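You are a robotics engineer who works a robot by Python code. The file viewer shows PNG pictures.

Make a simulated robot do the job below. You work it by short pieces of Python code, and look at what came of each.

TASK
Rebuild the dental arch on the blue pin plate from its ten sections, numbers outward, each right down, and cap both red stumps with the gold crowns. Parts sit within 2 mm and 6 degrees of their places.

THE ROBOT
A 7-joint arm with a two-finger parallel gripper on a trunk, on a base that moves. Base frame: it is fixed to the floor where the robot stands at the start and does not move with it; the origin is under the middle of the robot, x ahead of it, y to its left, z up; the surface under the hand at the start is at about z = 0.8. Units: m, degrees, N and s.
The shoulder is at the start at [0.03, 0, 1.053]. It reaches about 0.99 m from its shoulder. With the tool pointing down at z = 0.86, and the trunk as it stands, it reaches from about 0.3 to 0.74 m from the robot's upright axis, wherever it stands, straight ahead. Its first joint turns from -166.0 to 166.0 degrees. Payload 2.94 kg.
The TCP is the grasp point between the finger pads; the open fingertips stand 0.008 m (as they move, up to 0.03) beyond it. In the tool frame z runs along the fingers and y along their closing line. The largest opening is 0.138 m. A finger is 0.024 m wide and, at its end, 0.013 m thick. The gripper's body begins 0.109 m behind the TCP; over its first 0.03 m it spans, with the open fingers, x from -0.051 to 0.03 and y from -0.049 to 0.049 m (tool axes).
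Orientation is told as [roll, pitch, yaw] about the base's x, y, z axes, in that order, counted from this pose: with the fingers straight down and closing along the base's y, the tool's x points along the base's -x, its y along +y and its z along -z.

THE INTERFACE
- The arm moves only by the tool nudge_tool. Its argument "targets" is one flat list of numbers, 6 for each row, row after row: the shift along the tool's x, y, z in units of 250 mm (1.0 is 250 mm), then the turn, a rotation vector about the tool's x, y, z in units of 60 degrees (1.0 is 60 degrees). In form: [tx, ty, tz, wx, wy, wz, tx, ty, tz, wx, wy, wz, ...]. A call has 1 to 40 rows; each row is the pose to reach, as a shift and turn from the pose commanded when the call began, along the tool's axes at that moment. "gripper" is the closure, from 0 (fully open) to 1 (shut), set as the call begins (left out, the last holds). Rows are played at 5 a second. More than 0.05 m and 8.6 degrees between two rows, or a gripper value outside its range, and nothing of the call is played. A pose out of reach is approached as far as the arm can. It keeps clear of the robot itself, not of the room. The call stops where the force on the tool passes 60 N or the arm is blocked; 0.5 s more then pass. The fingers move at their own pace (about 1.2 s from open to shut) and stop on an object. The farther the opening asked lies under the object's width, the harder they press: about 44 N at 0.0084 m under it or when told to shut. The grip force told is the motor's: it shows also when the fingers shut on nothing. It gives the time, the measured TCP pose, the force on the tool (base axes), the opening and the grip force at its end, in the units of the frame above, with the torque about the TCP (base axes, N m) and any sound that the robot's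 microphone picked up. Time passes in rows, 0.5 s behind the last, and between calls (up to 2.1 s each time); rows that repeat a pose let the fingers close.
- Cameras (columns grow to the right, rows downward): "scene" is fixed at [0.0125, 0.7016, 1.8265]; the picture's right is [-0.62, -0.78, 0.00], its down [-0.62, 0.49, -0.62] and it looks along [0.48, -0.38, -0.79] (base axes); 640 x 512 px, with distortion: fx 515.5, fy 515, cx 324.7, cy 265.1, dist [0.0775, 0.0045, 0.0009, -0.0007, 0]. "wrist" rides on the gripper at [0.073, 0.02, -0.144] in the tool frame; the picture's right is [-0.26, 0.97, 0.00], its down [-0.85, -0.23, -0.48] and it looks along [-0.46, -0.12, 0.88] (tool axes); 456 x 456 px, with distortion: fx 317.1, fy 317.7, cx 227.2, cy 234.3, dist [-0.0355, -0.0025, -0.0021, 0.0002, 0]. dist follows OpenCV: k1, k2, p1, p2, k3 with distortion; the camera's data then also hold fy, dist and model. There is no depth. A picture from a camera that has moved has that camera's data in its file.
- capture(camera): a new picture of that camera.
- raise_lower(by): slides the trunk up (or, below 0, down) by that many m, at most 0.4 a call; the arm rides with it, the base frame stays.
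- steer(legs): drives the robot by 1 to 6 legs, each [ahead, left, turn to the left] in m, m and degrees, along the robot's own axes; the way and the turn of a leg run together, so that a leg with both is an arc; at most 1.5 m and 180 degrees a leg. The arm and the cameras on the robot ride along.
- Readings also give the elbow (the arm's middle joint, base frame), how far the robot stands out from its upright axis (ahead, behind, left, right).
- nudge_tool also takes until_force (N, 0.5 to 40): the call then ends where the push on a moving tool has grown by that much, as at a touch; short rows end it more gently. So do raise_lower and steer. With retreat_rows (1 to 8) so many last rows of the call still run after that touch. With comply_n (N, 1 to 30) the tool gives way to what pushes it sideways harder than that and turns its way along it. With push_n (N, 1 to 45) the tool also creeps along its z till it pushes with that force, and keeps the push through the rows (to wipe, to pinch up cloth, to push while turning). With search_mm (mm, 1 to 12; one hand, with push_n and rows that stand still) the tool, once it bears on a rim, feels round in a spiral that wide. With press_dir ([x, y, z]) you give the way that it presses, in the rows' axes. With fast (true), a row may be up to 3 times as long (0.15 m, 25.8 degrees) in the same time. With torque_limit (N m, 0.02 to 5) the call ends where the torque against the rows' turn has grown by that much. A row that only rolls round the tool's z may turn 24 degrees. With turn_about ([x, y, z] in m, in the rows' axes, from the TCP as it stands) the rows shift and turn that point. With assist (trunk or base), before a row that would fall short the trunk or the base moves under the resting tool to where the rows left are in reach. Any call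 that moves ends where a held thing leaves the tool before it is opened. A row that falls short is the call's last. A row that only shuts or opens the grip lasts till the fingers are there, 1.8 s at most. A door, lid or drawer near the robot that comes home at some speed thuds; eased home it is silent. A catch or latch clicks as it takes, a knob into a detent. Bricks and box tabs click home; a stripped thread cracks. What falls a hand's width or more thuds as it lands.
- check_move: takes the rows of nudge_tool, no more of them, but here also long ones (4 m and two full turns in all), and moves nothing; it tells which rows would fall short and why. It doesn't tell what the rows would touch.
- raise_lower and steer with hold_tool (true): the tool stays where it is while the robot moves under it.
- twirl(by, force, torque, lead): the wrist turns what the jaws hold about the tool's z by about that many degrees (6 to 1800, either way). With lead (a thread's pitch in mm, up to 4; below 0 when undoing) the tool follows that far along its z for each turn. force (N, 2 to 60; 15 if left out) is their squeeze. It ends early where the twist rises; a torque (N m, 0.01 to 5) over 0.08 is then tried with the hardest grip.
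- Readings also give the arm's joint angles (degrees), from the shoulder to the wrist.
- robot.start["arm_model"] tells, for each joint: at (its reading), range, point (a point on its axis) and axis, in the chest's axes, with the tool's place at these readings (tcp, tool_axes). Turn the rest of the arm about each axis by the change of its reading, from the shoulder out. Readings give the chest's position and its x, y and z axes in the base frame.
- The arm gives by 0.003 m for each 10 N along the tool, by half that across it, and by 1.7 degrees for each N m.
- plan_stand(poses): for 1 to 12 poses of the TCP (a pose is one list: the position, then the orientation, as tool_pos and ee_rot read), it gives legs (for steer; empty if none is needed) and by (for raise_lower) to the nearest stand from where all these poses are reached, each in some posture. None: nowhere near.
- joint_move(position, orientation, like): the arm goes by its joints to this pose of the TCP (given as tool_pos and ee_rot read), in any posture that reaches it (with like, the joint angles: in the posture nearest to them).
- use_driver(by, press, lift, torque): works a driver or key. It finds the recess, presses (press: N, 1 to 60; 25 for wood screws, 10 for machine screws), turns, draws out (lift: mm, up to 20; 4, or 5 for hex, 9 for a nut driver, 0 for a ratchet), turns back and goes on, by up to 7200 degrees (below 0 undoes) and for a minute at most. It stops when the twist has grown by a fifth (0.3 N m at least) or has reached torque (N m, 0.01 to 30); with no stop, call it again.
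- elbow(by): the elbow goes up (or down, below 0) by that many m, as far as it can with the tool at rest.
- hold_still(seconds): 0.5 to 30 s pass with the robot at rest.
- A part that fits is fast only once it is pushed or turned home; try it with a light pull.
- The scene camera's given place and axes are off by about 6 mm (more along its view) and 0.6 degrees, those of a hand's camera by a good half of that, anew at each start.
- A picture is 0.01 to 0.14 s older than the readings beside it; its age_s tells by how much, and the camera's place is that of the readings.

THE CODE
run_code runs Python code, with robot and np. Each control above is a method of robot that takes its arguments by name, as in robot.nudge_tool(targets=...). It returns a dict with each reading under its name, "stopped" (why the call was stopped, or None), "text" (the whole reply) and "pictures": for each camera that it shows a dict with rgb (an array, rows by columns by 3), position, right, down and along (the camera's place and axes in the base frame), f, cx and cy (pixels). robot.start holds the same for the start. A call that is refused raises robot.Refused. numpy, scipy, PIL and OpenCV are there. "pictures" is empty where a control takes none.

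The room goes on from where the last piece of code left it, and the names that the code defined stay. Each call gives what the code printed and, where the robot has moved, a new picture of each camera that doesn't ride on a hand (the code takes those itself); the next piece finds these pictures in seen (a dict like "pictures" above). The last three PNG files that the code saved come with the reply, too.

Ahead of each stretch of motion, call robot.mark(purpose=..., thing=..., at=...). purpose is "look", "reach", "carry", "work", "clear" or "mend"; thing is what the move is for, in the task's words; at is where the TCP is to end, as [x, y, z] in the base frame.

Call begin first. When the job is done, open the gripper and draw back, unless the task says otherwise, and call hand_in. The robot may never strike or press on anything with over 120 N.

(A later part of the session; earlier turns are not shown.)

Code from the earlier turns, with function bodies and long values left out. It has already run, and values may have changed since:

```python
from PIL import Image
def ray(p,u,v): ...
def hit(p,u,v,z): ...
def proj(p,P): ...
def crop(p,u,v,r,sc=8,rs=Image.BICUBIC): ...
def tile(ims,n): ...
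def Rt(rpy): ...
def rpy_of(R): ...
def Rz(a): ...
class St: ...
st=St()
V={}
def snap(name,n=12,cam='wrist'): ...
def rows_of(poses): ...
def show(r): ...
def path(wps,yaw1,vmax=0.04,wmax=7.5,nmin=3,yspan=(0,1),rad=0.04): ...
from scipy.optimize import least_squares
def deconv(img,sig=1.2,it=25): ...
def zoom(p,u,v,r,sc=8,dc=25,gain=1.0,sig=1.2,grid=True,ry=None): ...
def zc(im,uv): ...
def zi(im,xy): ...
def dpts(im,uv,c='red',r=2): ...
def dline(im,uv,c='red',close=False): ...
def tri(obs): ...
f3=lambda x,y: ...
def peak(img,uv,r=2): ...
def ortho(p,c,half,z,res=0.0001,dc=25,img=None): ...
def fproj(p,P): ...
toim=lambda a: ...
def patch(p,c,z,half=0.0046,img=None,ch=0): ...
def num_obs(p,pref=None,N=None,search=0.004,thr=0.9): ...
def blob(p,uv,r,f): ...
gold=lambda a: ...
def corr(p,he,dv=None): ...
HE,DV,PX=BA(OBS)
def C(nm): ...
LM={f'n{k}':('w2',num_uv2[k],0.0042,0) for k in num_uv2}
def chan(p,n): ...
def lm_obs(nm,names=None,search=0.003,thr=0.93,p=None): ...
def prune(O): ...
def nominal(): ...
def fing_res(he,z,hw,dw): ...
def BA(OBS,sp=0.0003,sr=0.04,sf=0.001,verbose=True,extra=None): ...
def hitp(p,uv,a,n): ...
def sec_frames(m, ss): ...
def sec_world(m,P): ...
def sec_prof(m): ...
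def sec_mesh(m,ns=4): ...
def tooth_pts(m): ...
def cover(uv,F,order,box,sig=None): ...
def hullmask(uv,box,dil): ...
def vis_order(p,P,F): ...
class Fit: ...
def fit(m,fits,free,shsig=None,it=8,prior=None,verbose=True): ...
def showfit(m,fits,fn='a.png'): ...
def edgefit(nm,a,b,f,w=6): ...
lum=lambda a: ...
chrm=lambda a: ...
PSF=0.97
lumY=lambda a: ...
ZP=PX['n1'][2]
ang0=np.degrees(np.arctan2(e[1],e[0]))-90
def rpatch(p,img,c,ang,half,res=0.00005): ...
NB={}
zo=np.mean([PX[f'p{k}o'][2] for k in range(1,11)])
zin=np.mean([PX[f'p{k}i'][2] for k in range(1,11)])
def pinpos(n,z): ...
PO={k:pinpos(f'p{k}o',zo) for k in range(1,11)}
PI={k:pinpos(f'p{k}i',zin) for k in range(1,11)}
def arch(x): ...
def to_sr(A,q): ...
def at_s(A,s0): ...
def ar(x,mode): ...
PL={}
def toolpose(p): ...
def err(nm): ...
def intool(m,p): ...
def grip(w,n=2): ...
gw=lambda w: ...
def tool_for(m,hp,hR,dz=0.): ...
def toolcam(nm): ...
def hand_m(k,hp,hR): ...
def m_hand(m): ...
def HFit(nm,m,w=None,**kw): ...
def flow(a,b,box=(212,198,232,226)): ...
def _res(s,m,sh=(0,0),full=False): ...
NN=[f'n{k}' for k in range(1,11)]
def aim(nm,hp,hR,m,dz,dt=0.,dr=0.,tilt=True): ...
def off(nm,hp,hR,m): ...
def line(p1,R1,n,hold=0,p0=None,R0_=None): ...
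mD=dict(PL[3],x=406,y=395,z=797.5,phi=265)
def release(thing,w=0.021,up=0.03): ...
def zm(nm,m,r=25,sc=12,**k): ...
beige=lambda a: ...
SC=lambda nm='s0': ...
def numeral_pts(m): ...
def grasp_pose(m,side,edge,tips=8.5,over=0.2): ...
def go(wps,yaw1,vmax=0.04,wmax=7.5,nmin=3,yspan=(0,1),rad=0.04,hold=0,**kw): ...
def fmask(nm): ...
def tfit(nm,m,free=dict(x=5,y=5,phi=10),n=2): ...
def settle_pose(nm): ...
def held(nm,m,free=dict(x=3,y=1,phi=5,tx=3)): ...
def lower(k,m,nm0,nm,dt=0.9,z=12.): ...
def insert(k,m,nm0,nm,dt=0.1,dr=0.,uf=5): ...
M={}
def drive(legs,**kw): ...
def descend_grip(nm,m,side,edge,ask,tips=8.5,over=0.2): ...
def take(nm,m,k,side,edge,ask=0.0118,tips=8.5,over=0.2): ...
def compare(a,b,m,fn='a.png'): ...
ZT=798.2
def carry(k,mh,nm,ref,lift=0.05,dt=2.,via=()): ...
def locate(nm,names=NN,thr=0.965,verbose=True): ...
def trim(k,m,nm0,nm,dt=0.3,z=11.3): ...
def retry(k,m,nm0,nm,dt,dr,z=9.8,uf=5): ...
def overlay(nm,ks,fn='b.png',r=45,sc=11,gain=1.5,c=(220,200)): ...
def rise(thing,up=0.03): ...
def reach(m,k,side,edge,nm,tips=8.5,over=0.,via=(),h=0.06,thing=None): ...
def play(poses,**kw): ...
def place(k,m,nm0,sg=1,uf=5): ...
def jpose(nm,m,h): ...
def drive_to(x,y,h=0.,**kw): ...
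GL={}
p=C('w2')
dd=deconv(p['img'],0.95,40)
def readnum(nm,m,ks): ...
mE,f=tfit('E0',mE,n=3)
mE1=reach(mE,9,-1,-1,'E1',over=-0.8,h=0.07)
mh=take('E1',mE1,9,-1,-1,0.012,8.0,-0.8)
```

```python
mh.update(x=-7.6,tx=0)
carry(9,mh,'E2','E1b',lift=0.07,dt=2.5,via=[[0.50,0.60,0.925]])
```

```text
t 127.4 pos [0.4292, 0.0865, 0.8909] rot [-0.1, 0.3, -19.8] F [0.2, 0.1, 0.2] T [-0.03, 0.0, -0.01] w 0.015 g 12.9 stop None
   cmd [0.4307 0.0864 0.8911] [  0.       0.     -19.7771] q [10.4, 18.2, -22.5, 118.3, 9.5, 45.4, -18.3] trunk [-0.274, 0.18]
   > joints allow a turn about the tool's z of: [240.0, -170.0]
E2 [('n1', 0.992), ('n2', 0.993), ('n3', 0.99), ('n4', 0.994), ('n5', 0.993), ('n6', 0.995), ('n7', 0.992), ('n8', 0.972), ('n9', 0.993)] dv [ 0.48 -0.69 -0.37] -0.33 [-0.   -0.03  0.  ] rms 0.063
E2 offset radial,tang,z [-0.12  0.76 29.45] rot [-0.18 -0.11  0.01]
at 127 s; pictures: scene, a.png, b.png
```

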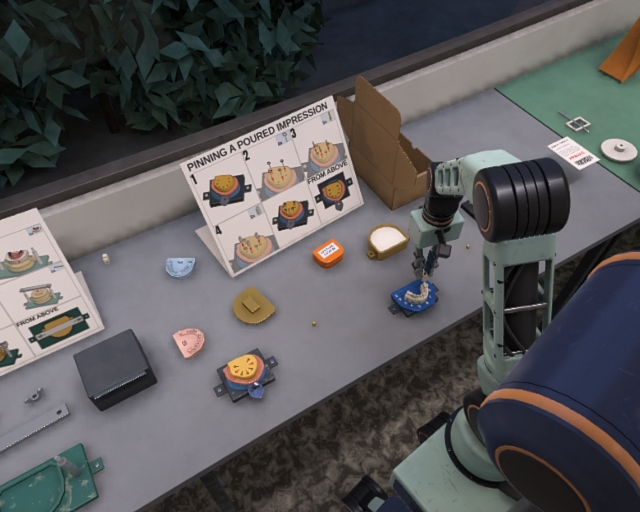

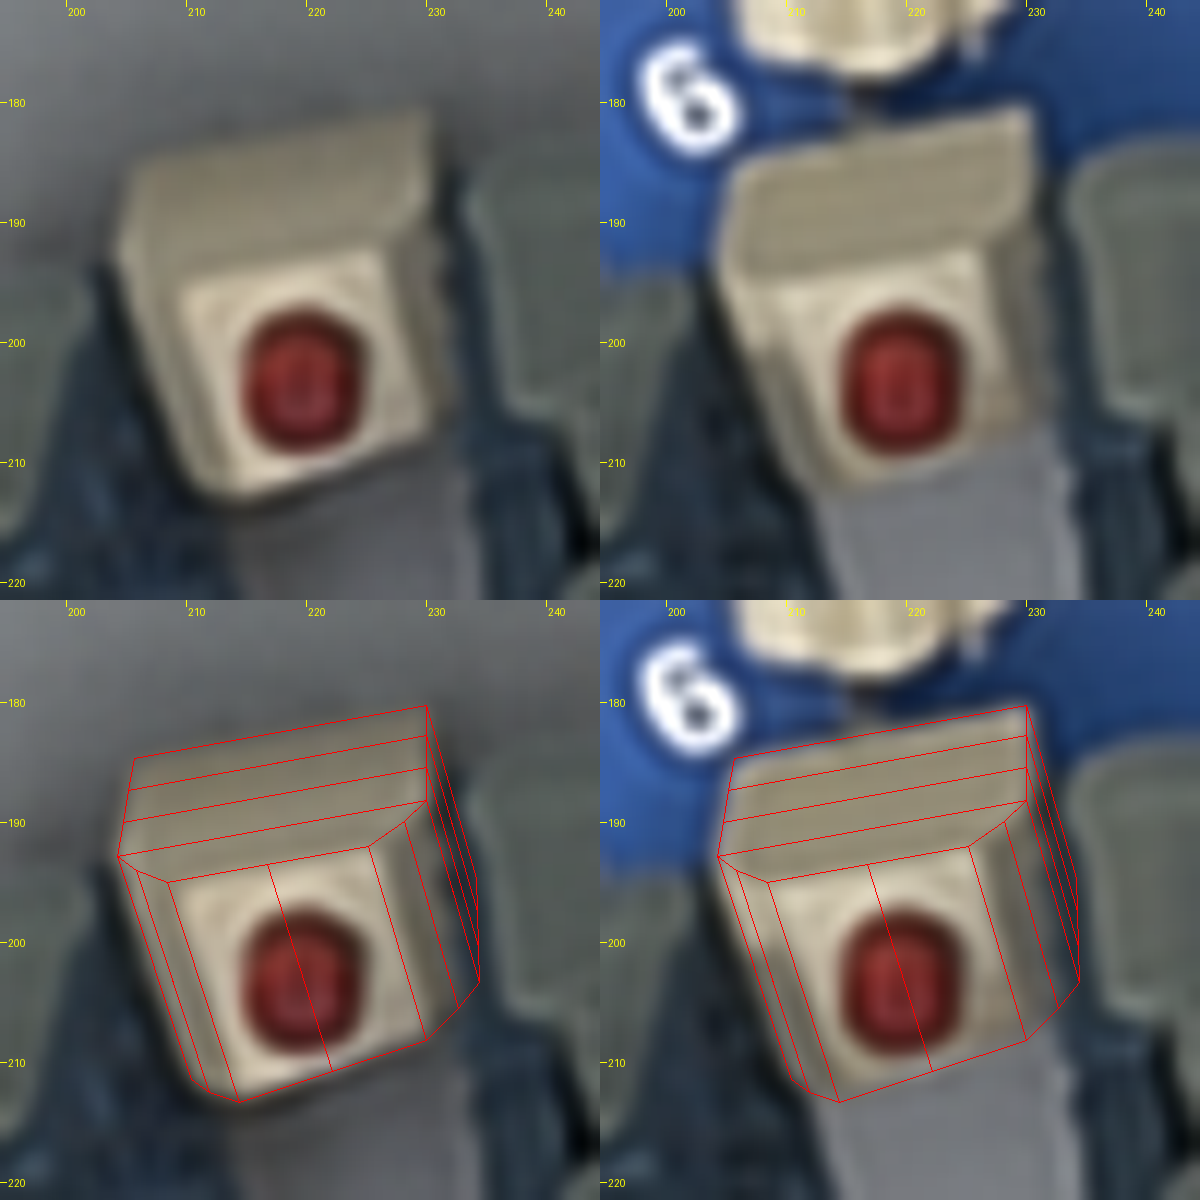

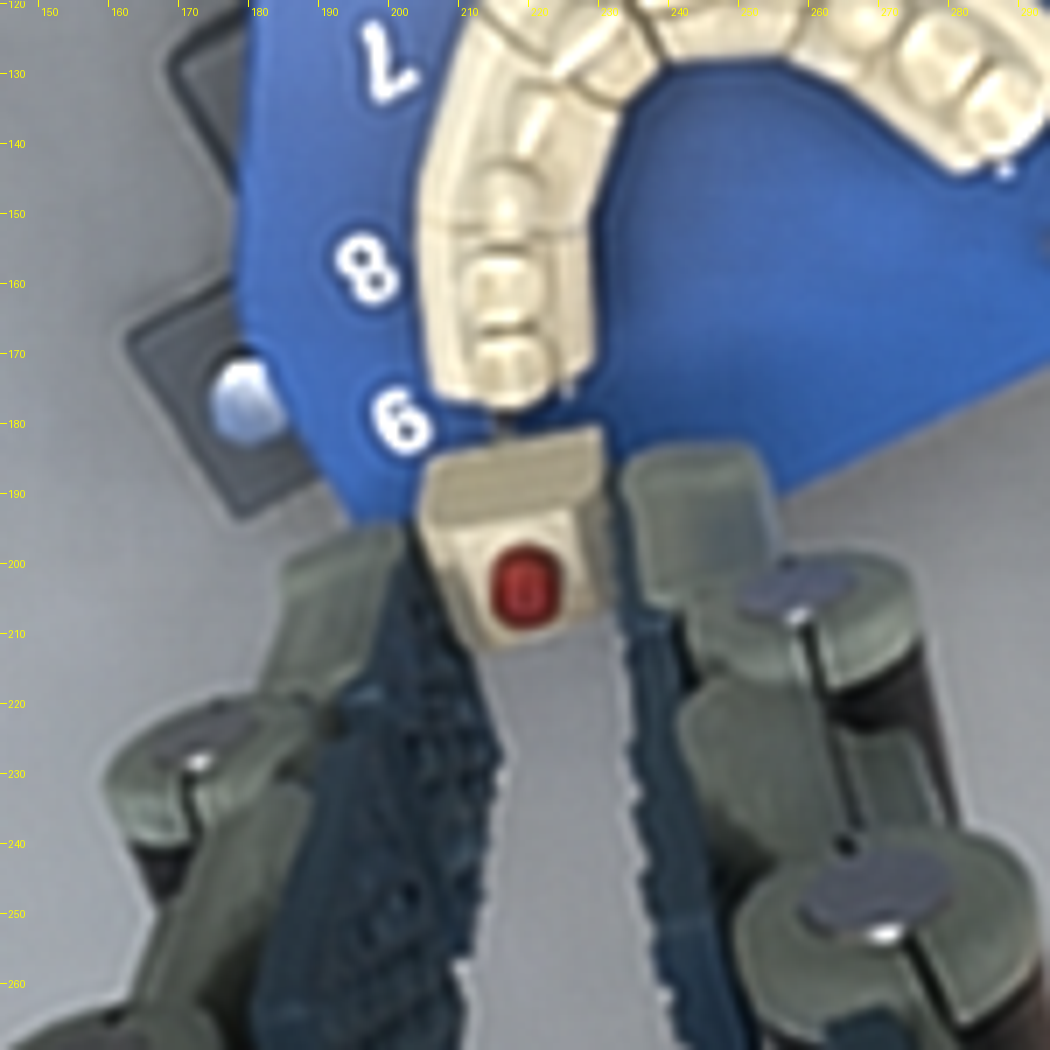

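```python
def lower(k,m,nm0,nm,dt=0.9,z=12.):
    hp,hR=m_hand(m); p1,R1=aim(nm0,hp,hR,PL[k],z,dt=dt,tilt=False); h=st.p[2]-p1[2]; tg=Rz(PL[k]['phi'])[:,1]*np.sign(dt)
    play([(p1+tg*a*1e-3+[0,0,h*b],R1) for a,b in ((1.0,.75),(.7,.35),(0,.08),(0,0),(0,0))])
    snap(nm,10); locate(nm); return off(nm,hp,hR,PL[k])
mh9=dict(mh); place(9,mh9,'E2')
```

```text
t 128.4 pos [0.4303, 0.0846, 0.8739] rot [-0.1, 0.3, -19.8] F [-0.1, 0.3, -1.1] T [0.02, 0.02, 0.02] w 0.015 g 12.8 stop None
   cmd [0.4308 0.0862 0.8737] [  0.       0.     -19.7911] q [11.1, 20.2, -21.8, 119.0, 10.6, 42.8, -19.3] trunk [-0.274, 0.18]
   > joints allow a turn about the tool's z of: [240.0, -220.0]
E2l [('n1', 0.992), ('n2', 0.995), ('n3', 0.995), ('n4', 0.996), ('n5', 0.995), ('n6', 0.995), ('n7', 0.992)] dv [ 0.16 -1.74  0.18] -0.23 [ 0.01 -0.02 -0.03] rms 0.031
E2l offset radial,tang,z [ 0.09  1.95 12.7 ] rot [-0.07 -0.03 -0.04]
t 129.1 pos [0.4296, 0.0871, 0.8717] rot [-0.1, 0.3, -19.8] F [0.4, 0.3, 0.4] T [-0.03, 0.0, 0.02] w 0.015 g 13.4 stop None
   cmd [0.4294 0.0867 0.8723] [  0.       0.     -19.7485] q [11.1, 20.2, -21.7, 119.4, 10.7, 42.4, -19.3] trunk [-0.274, 0.18]
   > joints allow a turn about the tool's z of: [240.0, -220.0]
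E2t [('n1', 0.994), ('n2', 0.995), ('n3', 0.994), ('n4', 0.996), ('n5', 0.996), ('n6', 0.994), ('n7', 0.992)] dv [ 0.61 -1.    0.19] -0.35 [ 0.   -0.03 -0.03] rms 0.03
E2t offset radial,tang,z [-0.38  0.4  10.97] rot [-0.11 -0.07 -0.04]
t 131.7 pos [0.4279, 0.0863, 0.8603] rot [-0.1, 0.3, -19.8] F [-0.6, -0.6, 0.3] T [0.06, 0.02, -0.01] w 0.015 g 12.9 stop stopped in row 10: the force on the tool changed by as much as was asked; the commanded pose now lies on the row's line, as far along as the tool got
   cmd [0.429  0.0864 0.8603] [  0.       0.     -19.7077] q [11.6, 21.5, -21.3, 119.7, 11.4, 40.9, -20.0] trunk [-0.274, 0.18]
   > joints allow a turn about the tool's z of: [240.0, -220.0]
   > stopped in row 10: the force on the tool changed by as much as was asked; the commanded pose now lies on the row's line, as far along as the tool got
E2i [('n1', 0.994), ('n2', 0.995), ('n3', 0.996), ('n4', 0.994), ('n5', 0.992), ('n6', 0.992), ('n7', 0.993)] dv [-1.01  0.13 -1.45] -1.89 [ 0.   -0.03 -0.02] rms 0.038
E2i offset radial,tang,z [ 0.16  0.14 -0.36] rot [-0.19 -0.06 -0.01]
at 132 s; pictures: scene, b.png
```

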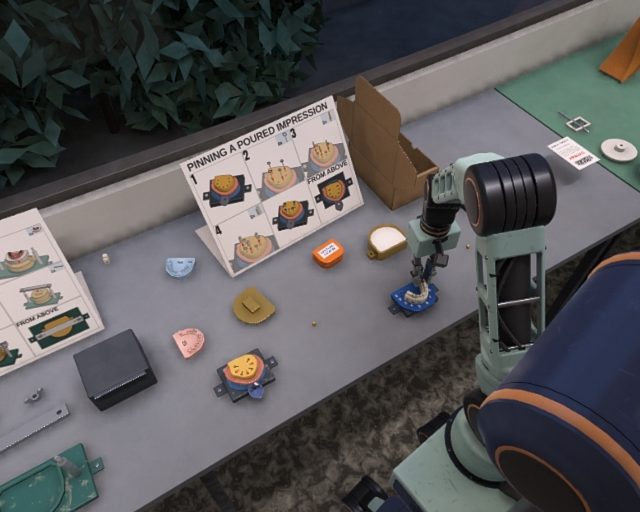

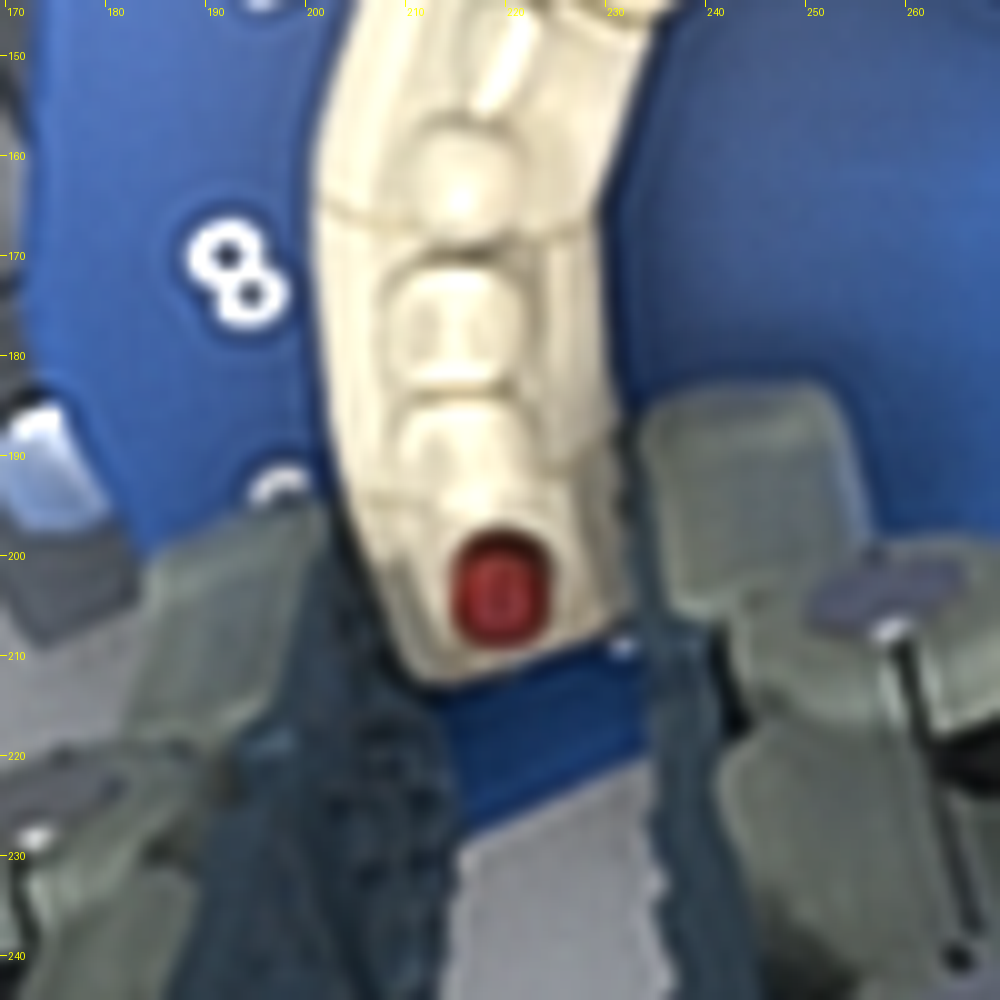

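```python
release('section 9',0.021,0.035)
snap('E5',12); locate('E5')
print('flap upper corner',tri([(C('H0'),f3(647,1017)),(SC(),(416.7,172)),(C('w0'),(111,343))]))
print('flap lower corner',tri([(C('H0'),f3(650,910)),(SC(),(414,186)),(C('w0'),(122,318))]))
P=tri([(C('H0'),f3(647,1017)),(SC(),(416.7,172)),(C('w0'),(111,343))])[0]
for uv in [(397,141),(400,113),(394,188),(358,75)]: print(uv,hitp(SC(),uv,P,np.array([0.111,0.994,0])))
toim(V['E5']['img']*1.2).resize((1140,1140),Image.BICUBIC).save('w.png')
```

```text
t 133.2 pos [0.4277, 0.0857, 0.898] rot [-0.2, 0.3, -19.8] F [0.4, -0.6, 0.7] T [-0.01, 0.0, -0.02] w 0.0208 g 0.1 stop None
   cmd [0.429  0.0864 0.8953] [  0.       0.     -19.7077] q [10.4, 17.4, -22.4, 118.2, 8.9, 46.1, -17.8] trunk [-0.274, 0.18]
   > joints allow a turn about the tool's z of: [240.0, -170.0]
E5 [('n1', 0.99), ('n2', 0.992), ('n3', 0.991), ('n4', 0.995), ('n5', 0.992), ('n6', 0.994), ('n7', 0.993), ('n8', 0.972)] dv [ 1.96  0.13 -0.32] 0.1 [ 0.   -0.01 -0.04] rms 0.055
flap upper corner (array([ 0.5936, -0.0308,  0.9931]), [array([ 0.49, -0.74]), array([ 0.3, -0.1]), array([0.87, 0.5 ])])
flap lower corner (array([ 0.5941, -0.0303,  0.9492]), [array([ 0.85, -0.94]), array([ 0.1 , -0.51]), array([ 0.88, -0.09])])
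(397, 141) [ 0.6782 -0.0402  1.0256]
(400, 113) [ 0.6815 -0.0406  1.1024]
(394, 188) [ 0.6641 -0.0387  0.8828]
(358, 75) [ 0.8516 -0.0596  1.1052]
at 133 s; pictures: scene, w.png
```

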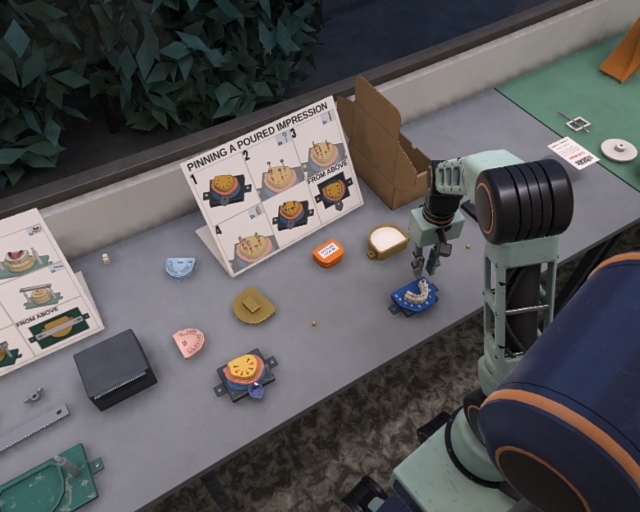

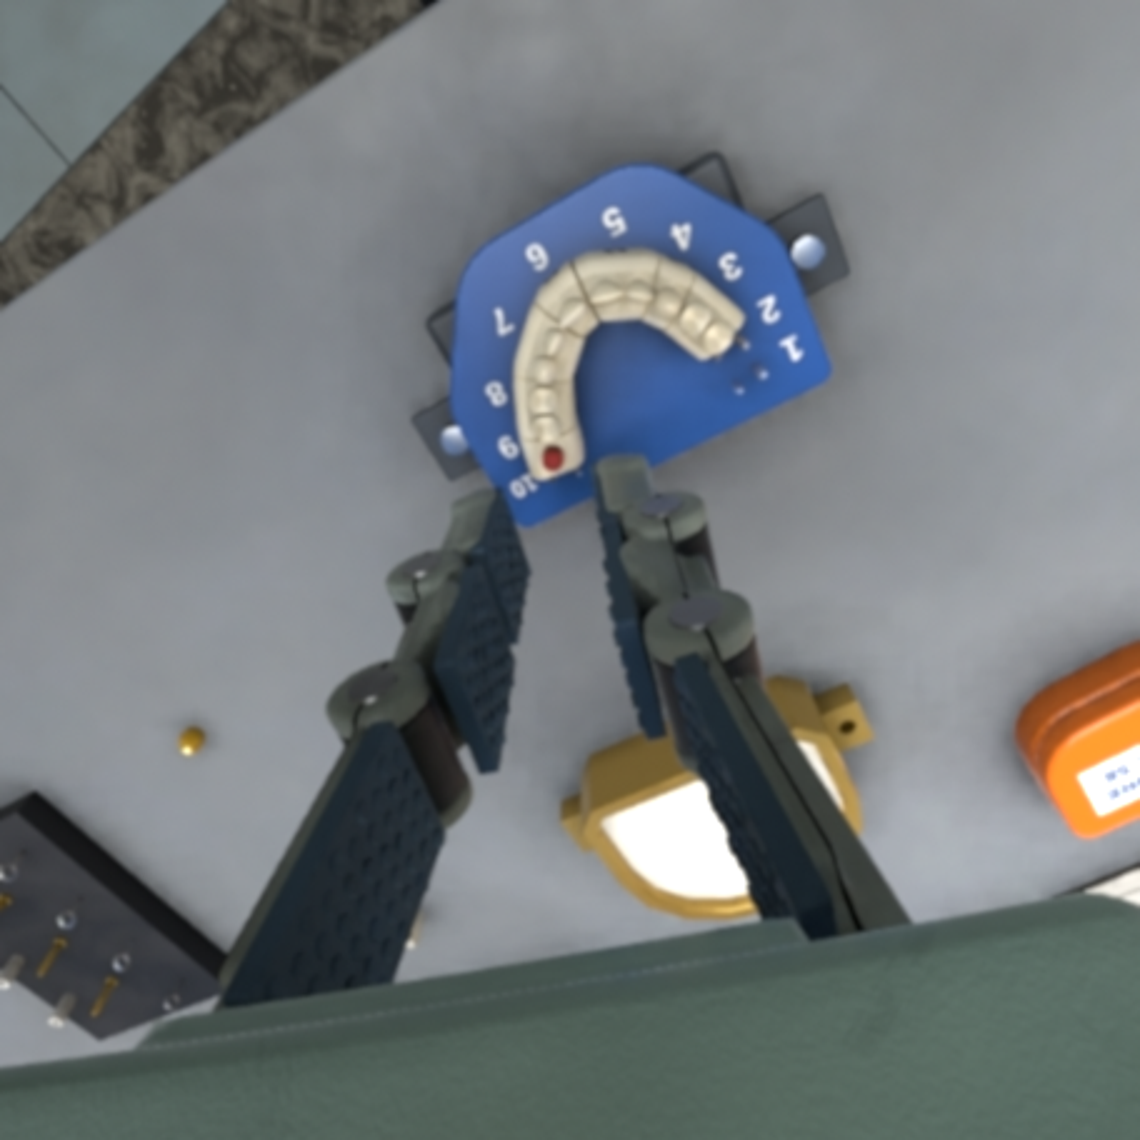

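```python
mG2=dict(PL[2],x=571,y=-100.5,z=ZT,phi=-24.6,tR=3.6,tH=7); mG2,f=tfit('H0',mG2)
mG1=reach(mG2,2,-1,1,'G1',over=-0.8,via=[[0.47,-0.07,0.90]],h=0.05)
fit(mG1,[tfit('G1',mG1)[1]],dict(x=5,y=5,phi=10,L=2,th=10));
```

```text
rms 2.37 x=570.34(0.04) y=-98.98(0.04) phi=-27.31(0.40) []
[ 0.5666 -0.106   0.8364] 62.553604314610794 15.292166178448802
t 136.8 pos [0.568, -0.1059, 0.8587] rot [-0.2, 0.1, 62.6] F [-0.4, 0.1, -0.1] T [0.02, 0.0, 0.02] w 0.0287 g 0.1 stop None
   cmd [ 0.5666 -0.106   0.8564] [ 0.      0.     62.5536] q [37.2, 51.2, -3.3, 64.9, 2.8, 63.9, -102.7] trunk [-0.274, 0.18]
   > mean force: [-0.22, -0.02, 0.01]
   > joints allow a turn about the tool's z of: [300.0, -90.0]
rms 3.13 x=568.51(0.02) y=-97.84(0.02) phi=-26.50(0.23) []
[-0.0073  0.0029  0.0602] (array([0.0011, 0.0004, 0.002 ]), array([ 0.0104, -0.0109,  0.0181]))
rms 3.13 x=568.51(0.02) y=-97.84(0.02) phi=-26.50(0.23) []
rms 3.12 x=568.52(0.02) y=-97.85(0.03) phi=-26.66(0.30) L=10.85(0.05) th=8.30(0.63) []
at 137 s; pictures: scene, a.png, w.png
```

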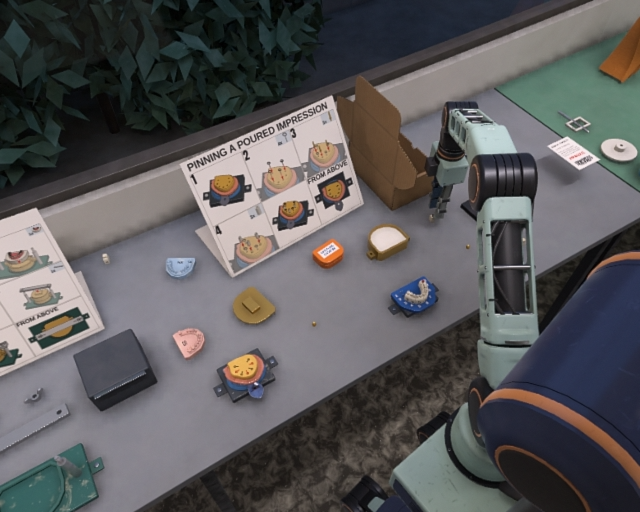

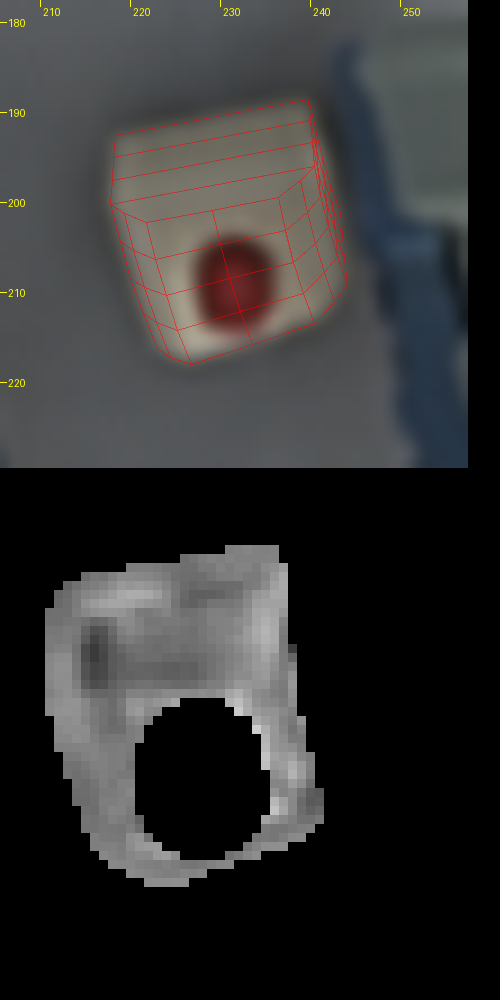

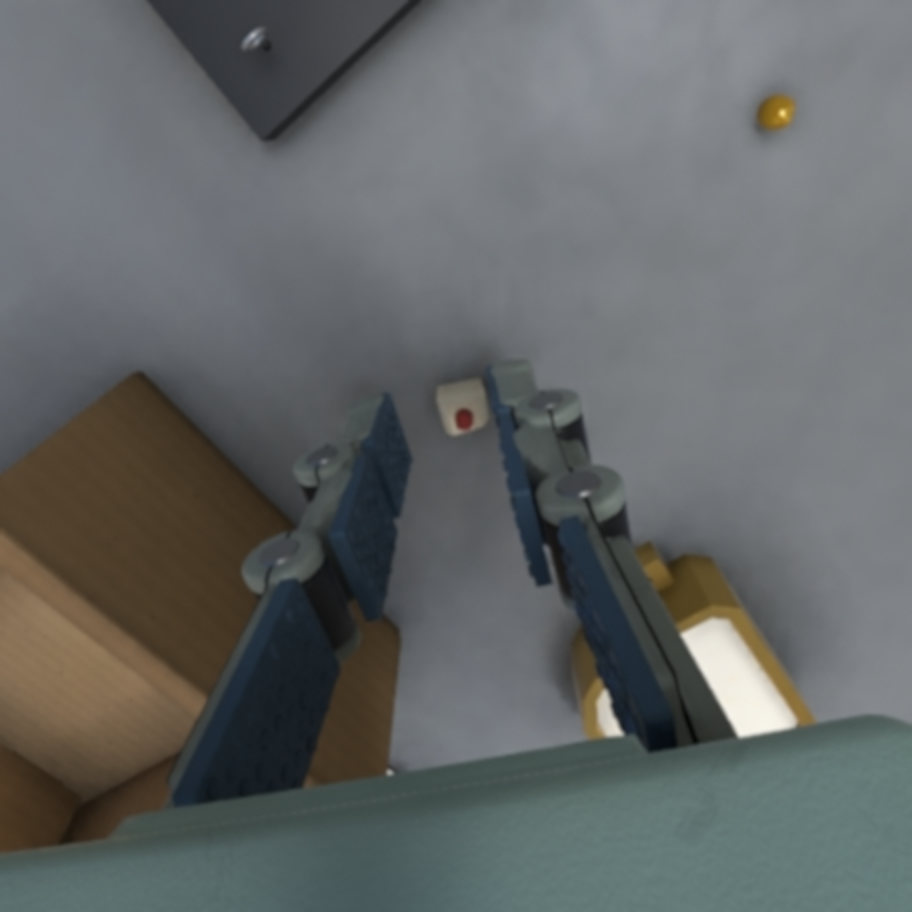

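```python
st.p=st.p+[0,0,0.0022]; V['G1']['cmd_p']=st.p.copy(); settle_pose('G1'); mG1,f=tfit('G1',mG1)
mh=take('G1',mG1,2,-1,1,0.012,8.0,-0.9)
```

```text
rms 3.08 x=568.68(0.02) y=-97.71(0.02) phi=-26.66(0.22) []
t 137.9 pos [0.5641, -0.1073, 0.8355] rot [-0.1, 0.1, 63.2] F [-0.2, 0.5, 0.5] T [-0.02, 0.02, 0.04] w 0.0287 g 0.0 stop None
   cmd [ 0.5638 -0.1053  0.8354] [ 0.      0.     63.1823] q [37.5, 52.3, -3.1, 66.8, 2.7, 60.9, -103.4] trunk [-0.274, 0.18]
   > joints allow a turn about the tool's z of: [300.0, -90.0]
rms 3.31 x=568.82(0.02) y=-98.90(0.02) phi=-26.63(0.16) []
before closing [-8.8294 -0.6182 37.643 ] miss [-0.6871 -0.5187 -0.0467]
t 138.7 pos [0.5641, -0.1072, 0.8354] rot [-0.1, 0.1, 63.2] F [0.1, 0.1, -0.4] T [-0.02, 0.0, 0.06] w 0.0154 g 13.0 stop None
   cmd [ 0.5638 -0.1053  0.8354] [ 0.      0.     63.1823] q [37.5, 52.3, -3.1, 66.8, 2.7, 60.9, -103.4] trunk [-0.274, 0.18]
   > mean force: [-0.21, 0.05, -0.15]
   > joints allow a turn about the tool's z of: [300.0, -90.0]
pre {'x': np.float64(8.83), 'y': np.float64(-0.62), 'z': np.float64(-37.64), 'phi': np.float64(-89.81)}
rms 5.71 x=9.05(0.05) y=-0.59(0.03) phi=-90.04(0.25) tx=1.39(0.24) []
at 139 s; pictures: scene, a.png, b.png
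```

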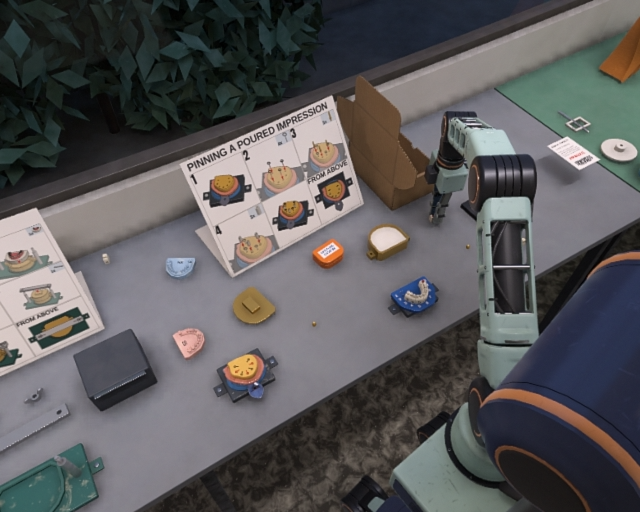

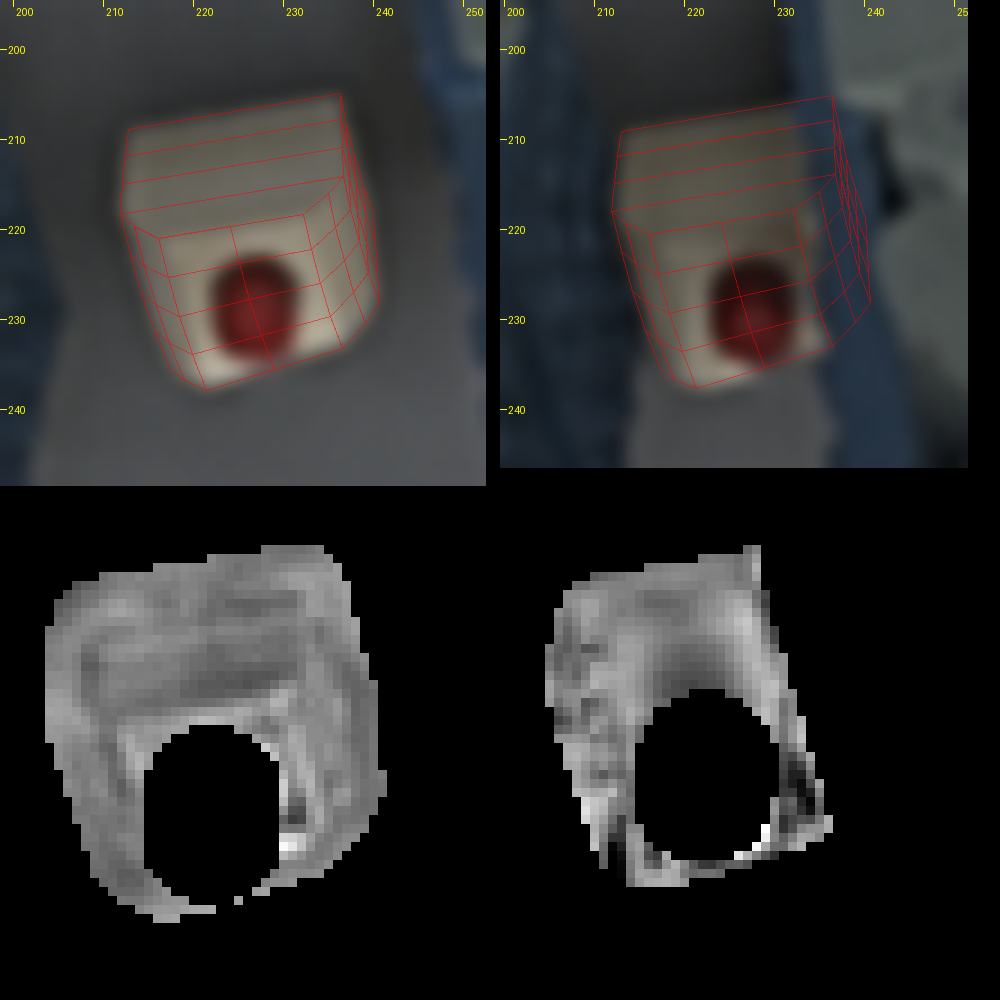

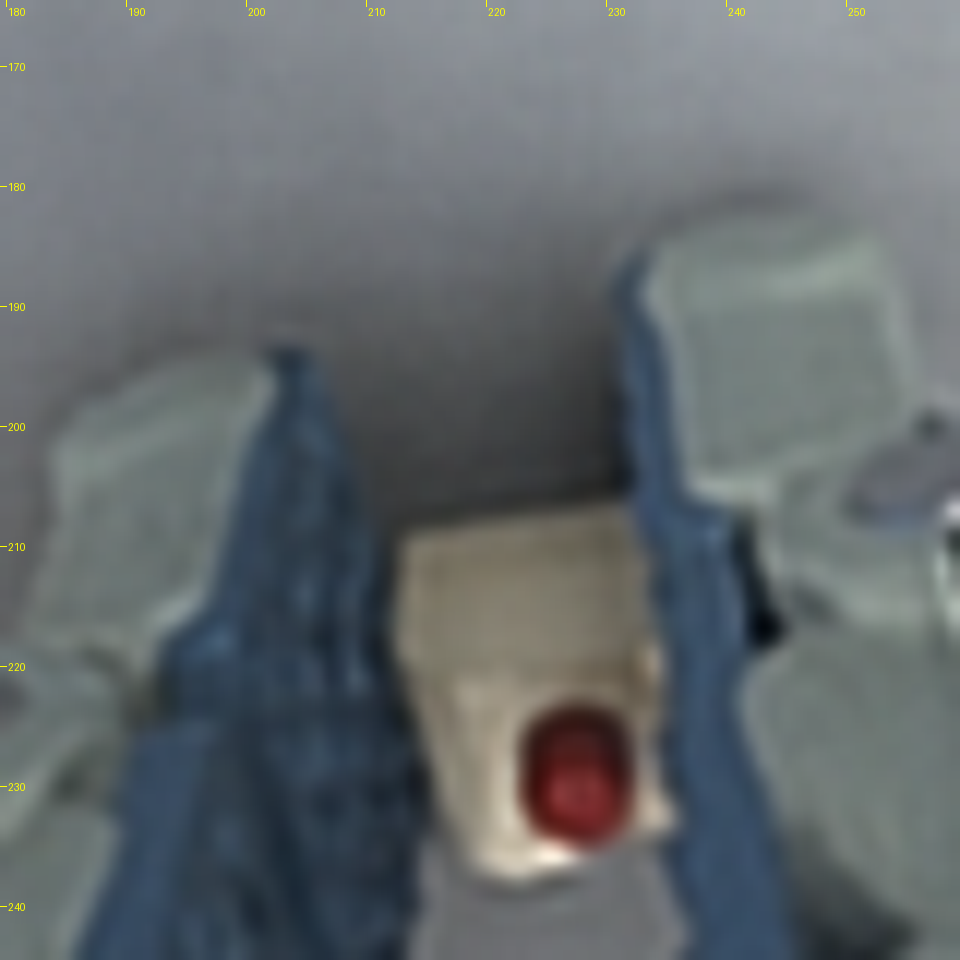

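```python
def carry(k,mh,nm,ref,lift=0.05,dt=2.,via=(),ynear=None):
    hp,hR=m_hand(mh); t0,yaw=tool_for(PL[k],hp,hR); robot.mark(purpose='carry',thing=f'section {k}',at=list(t0))
    if ynear is not None: yaw+=360*round((ynear-yaw)/360)
    tgt=t0+Rz(PL[k]['phi'])@[0,dt*1e-3,0.029]+[0,0.0012,0]
    go(([st.p+[0,0,lift]] if lift else [])+[*via,tgt+[0,0,0.02],tgt],yaw,rad=0.03,yspan=(0.05 if lift else 0,0.95),hold=1,wmax=8.2)
    snap(nm,14); locate(nm); off(nm,hp,hR,PL[k]); compare(ref,nm,mh)
    zoom(V[nm],220,195,75,7,gain=1.4).save('b.png')
mh.update(x=8.95,y=-0.5,phi=-89.9,tx=0)
robot.mark(purpose='carry',thing='section 2',at=list(tool_for(PL[2],*m_hand(mh))[0]))
go([st.p+[-0.005,0,0.045],[0.475,-0.075,0.895]],-25,rad=0.03,yspan=(0.12,1),wmax=8.2)
snap('I0',24); settle_pose('I0')
mI=dict(M['I'],tR=5,tH=7); zm('I0',mI).save('c.png')
carry(2,mh,'G2','G1b',lift=0,dt=-2.5,ynear=-174)
mI,f=tfit('I0',mI,n=3); print(readnum('I0',mI,range(1,11))[:4])
```

```text
t 142.2 pos [0.475, -0.0746, 0.8947] rot [0.3, 0.1, -25.0] F [-0.4, -0.1, 0.1] T [-0.05, 0.01, -0.02] w 0.0154 g 13.2 stop None
   cmd [ 0.475 -0.075  0.895] [  0.   0. -25.] q [25.7, 36.4, -24.4, 89.3, 16.9, 58.1, -29.5] trunk [-0.274, 0.18]
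   > joints allow a turn about the tool's z of: [230.0, -190.0]
t 147.2 pos [0.4395, 0.1442, 0.889] rot [0.2, -0.2, -174.0] F [0.2, 0.1, -0.9] T [-0.02, 0.02, 0.0] w 0.0154 g 12.4 stop None
   cmd [0.4387 0.143  0.8908] [   0.       0.    -174.071] q [-31.2, 27.9, -63.4, 121.6, 32.9, 50.0, 122.6] trunk [-0.274, 0.18]
   > joints allow a turn about the tool's z of: [80.0, -330.0]
G2 [('n10', 0.987)] dv [ 1.68 -1.78 -0.59] -0.59 [-0. -0.  0.] rms 0.001
G2 offset radial,tang,z [ 0.79 -3.84 28.52] rot [0.11 0.17 0.13]
rms 2.22 x=365.72(0.03) y=-214.21(0.05) phi=67.87(0.31) []
[(1, 4.07, [0.42, 6.62, 1.38]), (3, 8.31, [-1.15, 6.44, 1.4]), (7, 11.18, [0.22, 6.99, 0.98]), (4, 12.18, [-1.03, 6.29, 1.4])]
at 147 s; pictures: scene, c.png, a.png, b.png
```

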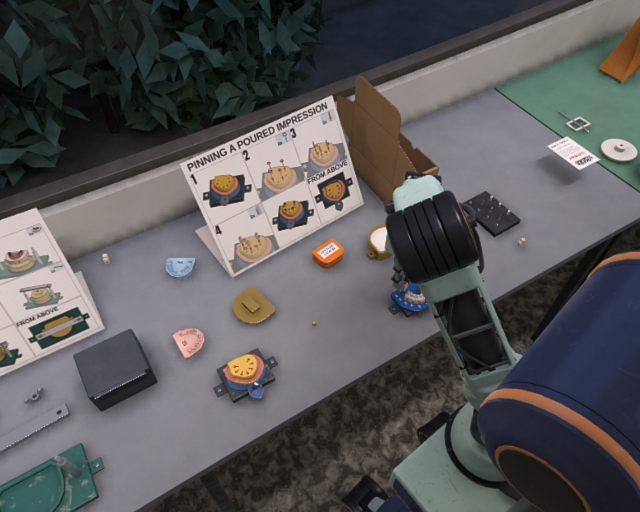

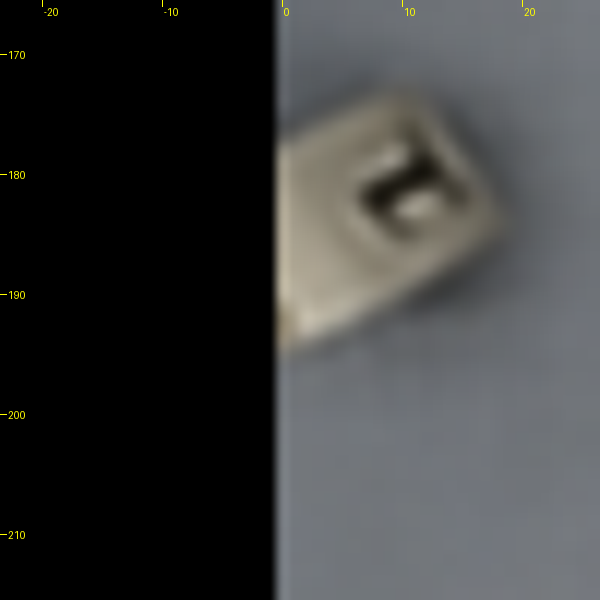

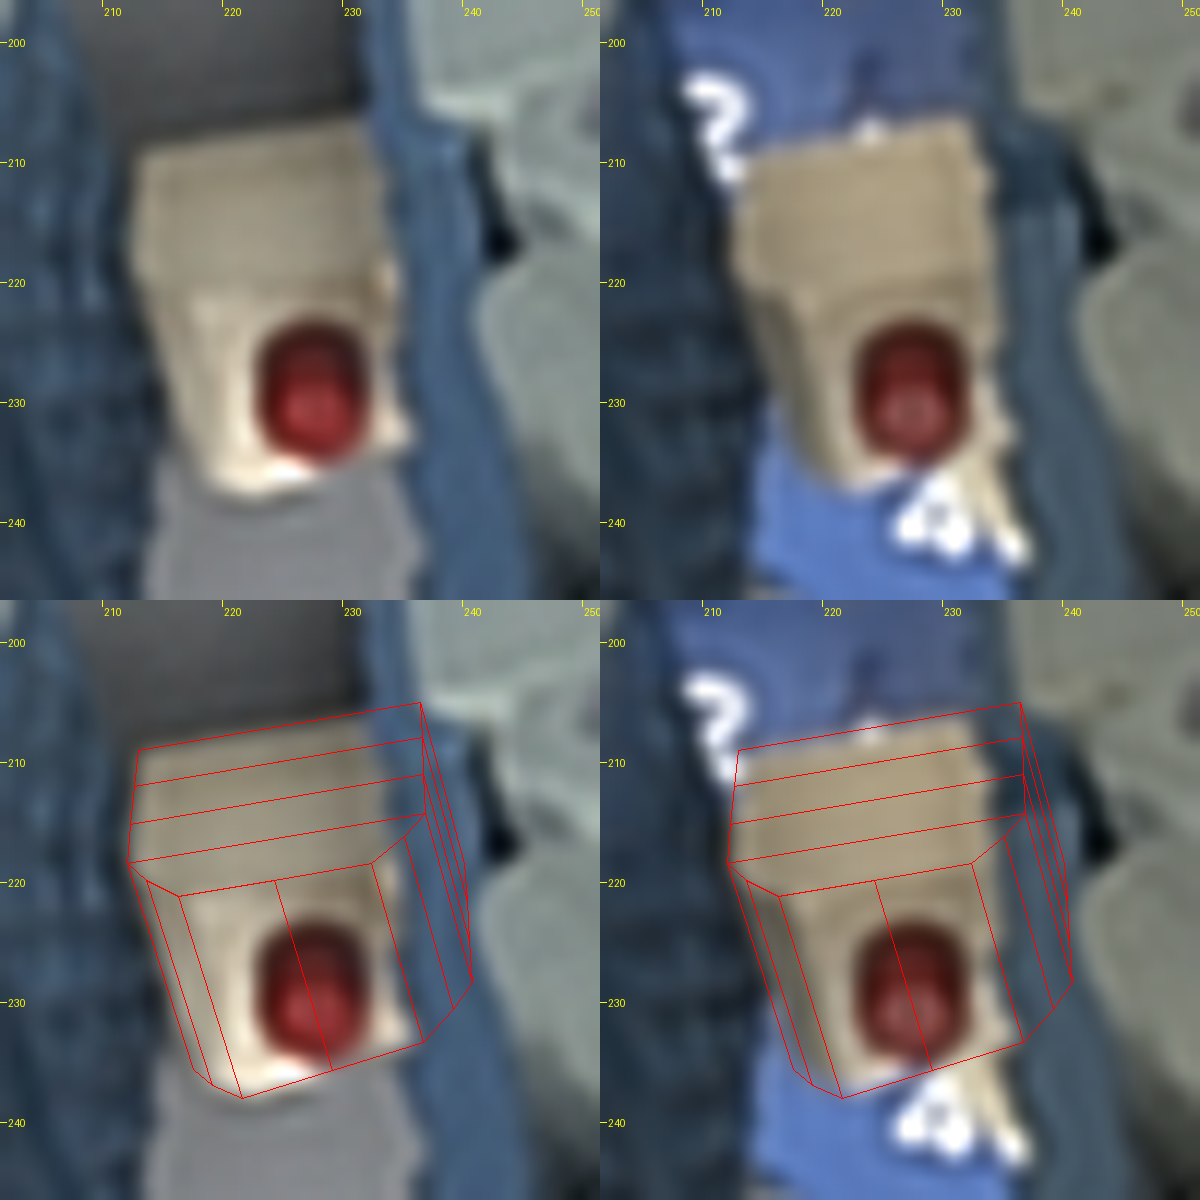

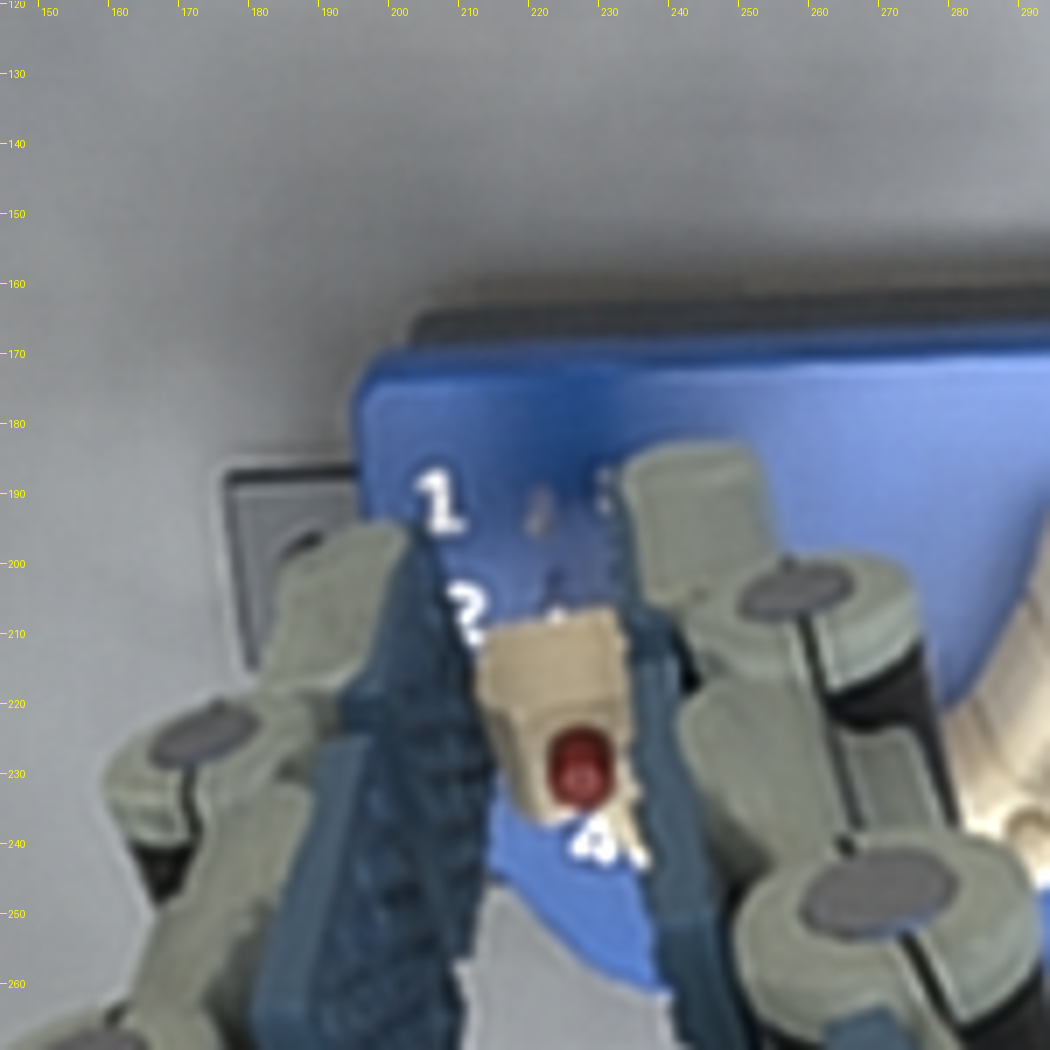

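```python
for n,k in (('ka','k1'),('kb','k2')):
    P=PX[k].copy(); P[2]=ZP-0.003; uv=fproj(C('J2'),P)[0]; LM[n]=('J2',uv,0.005,2); PX[n]=P
NB_=NN+['ka','kb']; locate.__defaults__=(NB_,0.965,True)
for n in ('J2i','G2'): locate(n)
off('G2',*m_hand(mh),PL[2])
def pinov(nm,ks,c=(225,200),r=35,sc=14):
    im=zoom(V[nm],*c,r,sc,gain=1.5); q=C(nm)
    for k in ks:
        for w_,z in ((PO[k],zo),(PI[k],zin)): dline(im,fproj(q,np.array([[*w_/1e3,ZP],[*w_/1e3,z]])))
        G=GL[k][::12]; dpts(im,fproj(q,np.r_[NB[k]/1e3,ZP]+np.c_[G[:,1],-G[:,0],0*G[:,0]]@Rz(ang0).T/1e3),r=0.5)
    im.save('a.png')
d,a=lower(2,mh,'G2','G3',dt=-0.9); pinov('G3',[1,2])
```

```text
J2i [('n1', 0.988), ('n9', 0.994), ('n10', 0.991), ('ka', 0.998), ('kb', 0.998)] dv [ 2.53 -0.32 -1.69] -1.18 [ 0.03 -0.02  0.03] rms 0.111
G2 [('n10', 0.987), ('ka', 0.998), ('kb', 0.994)] dv [ 1.81 -1.69 -0.32] -0.59 [-0.01  0.   -0.  ] rms 0.236
G2 offset radial,tang,z [ 0.85 -3.96 28.8 ] rot [0.12 0.18 0.12]
t 148.4 pos [0.4356, 0.143, 0.872] rot [0.1, -0.2, -174.0] F [0.5, 0.4, -1.0] T [-0.03, 0.02, -0.01] w 0.0154 g 12.5 stop None
   cmd [0.4357 0.1417 0.874 ] [   0.        0.     -174.1942] q [-28.9, 29.4, -61.0, 123.0, 35.3, 47.6, 120.2] trunk [-0.274, 0.18]
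   > joints allow a turn about the tool's z of: [80.0, -360.0]
G3 [('n10', 0.985), ('ka', 0.997), ('kb', 0.996)] dv [ 1.73 -0.26  0.32] 0.19 [-0.01 -0.   -0.01] rms 0.192
G3 offset radial,tang,z [ 0.04 -0.71 11.56] rot [0.15 0.25 0.15]
at 148 s; pictures: scene, a.png
```

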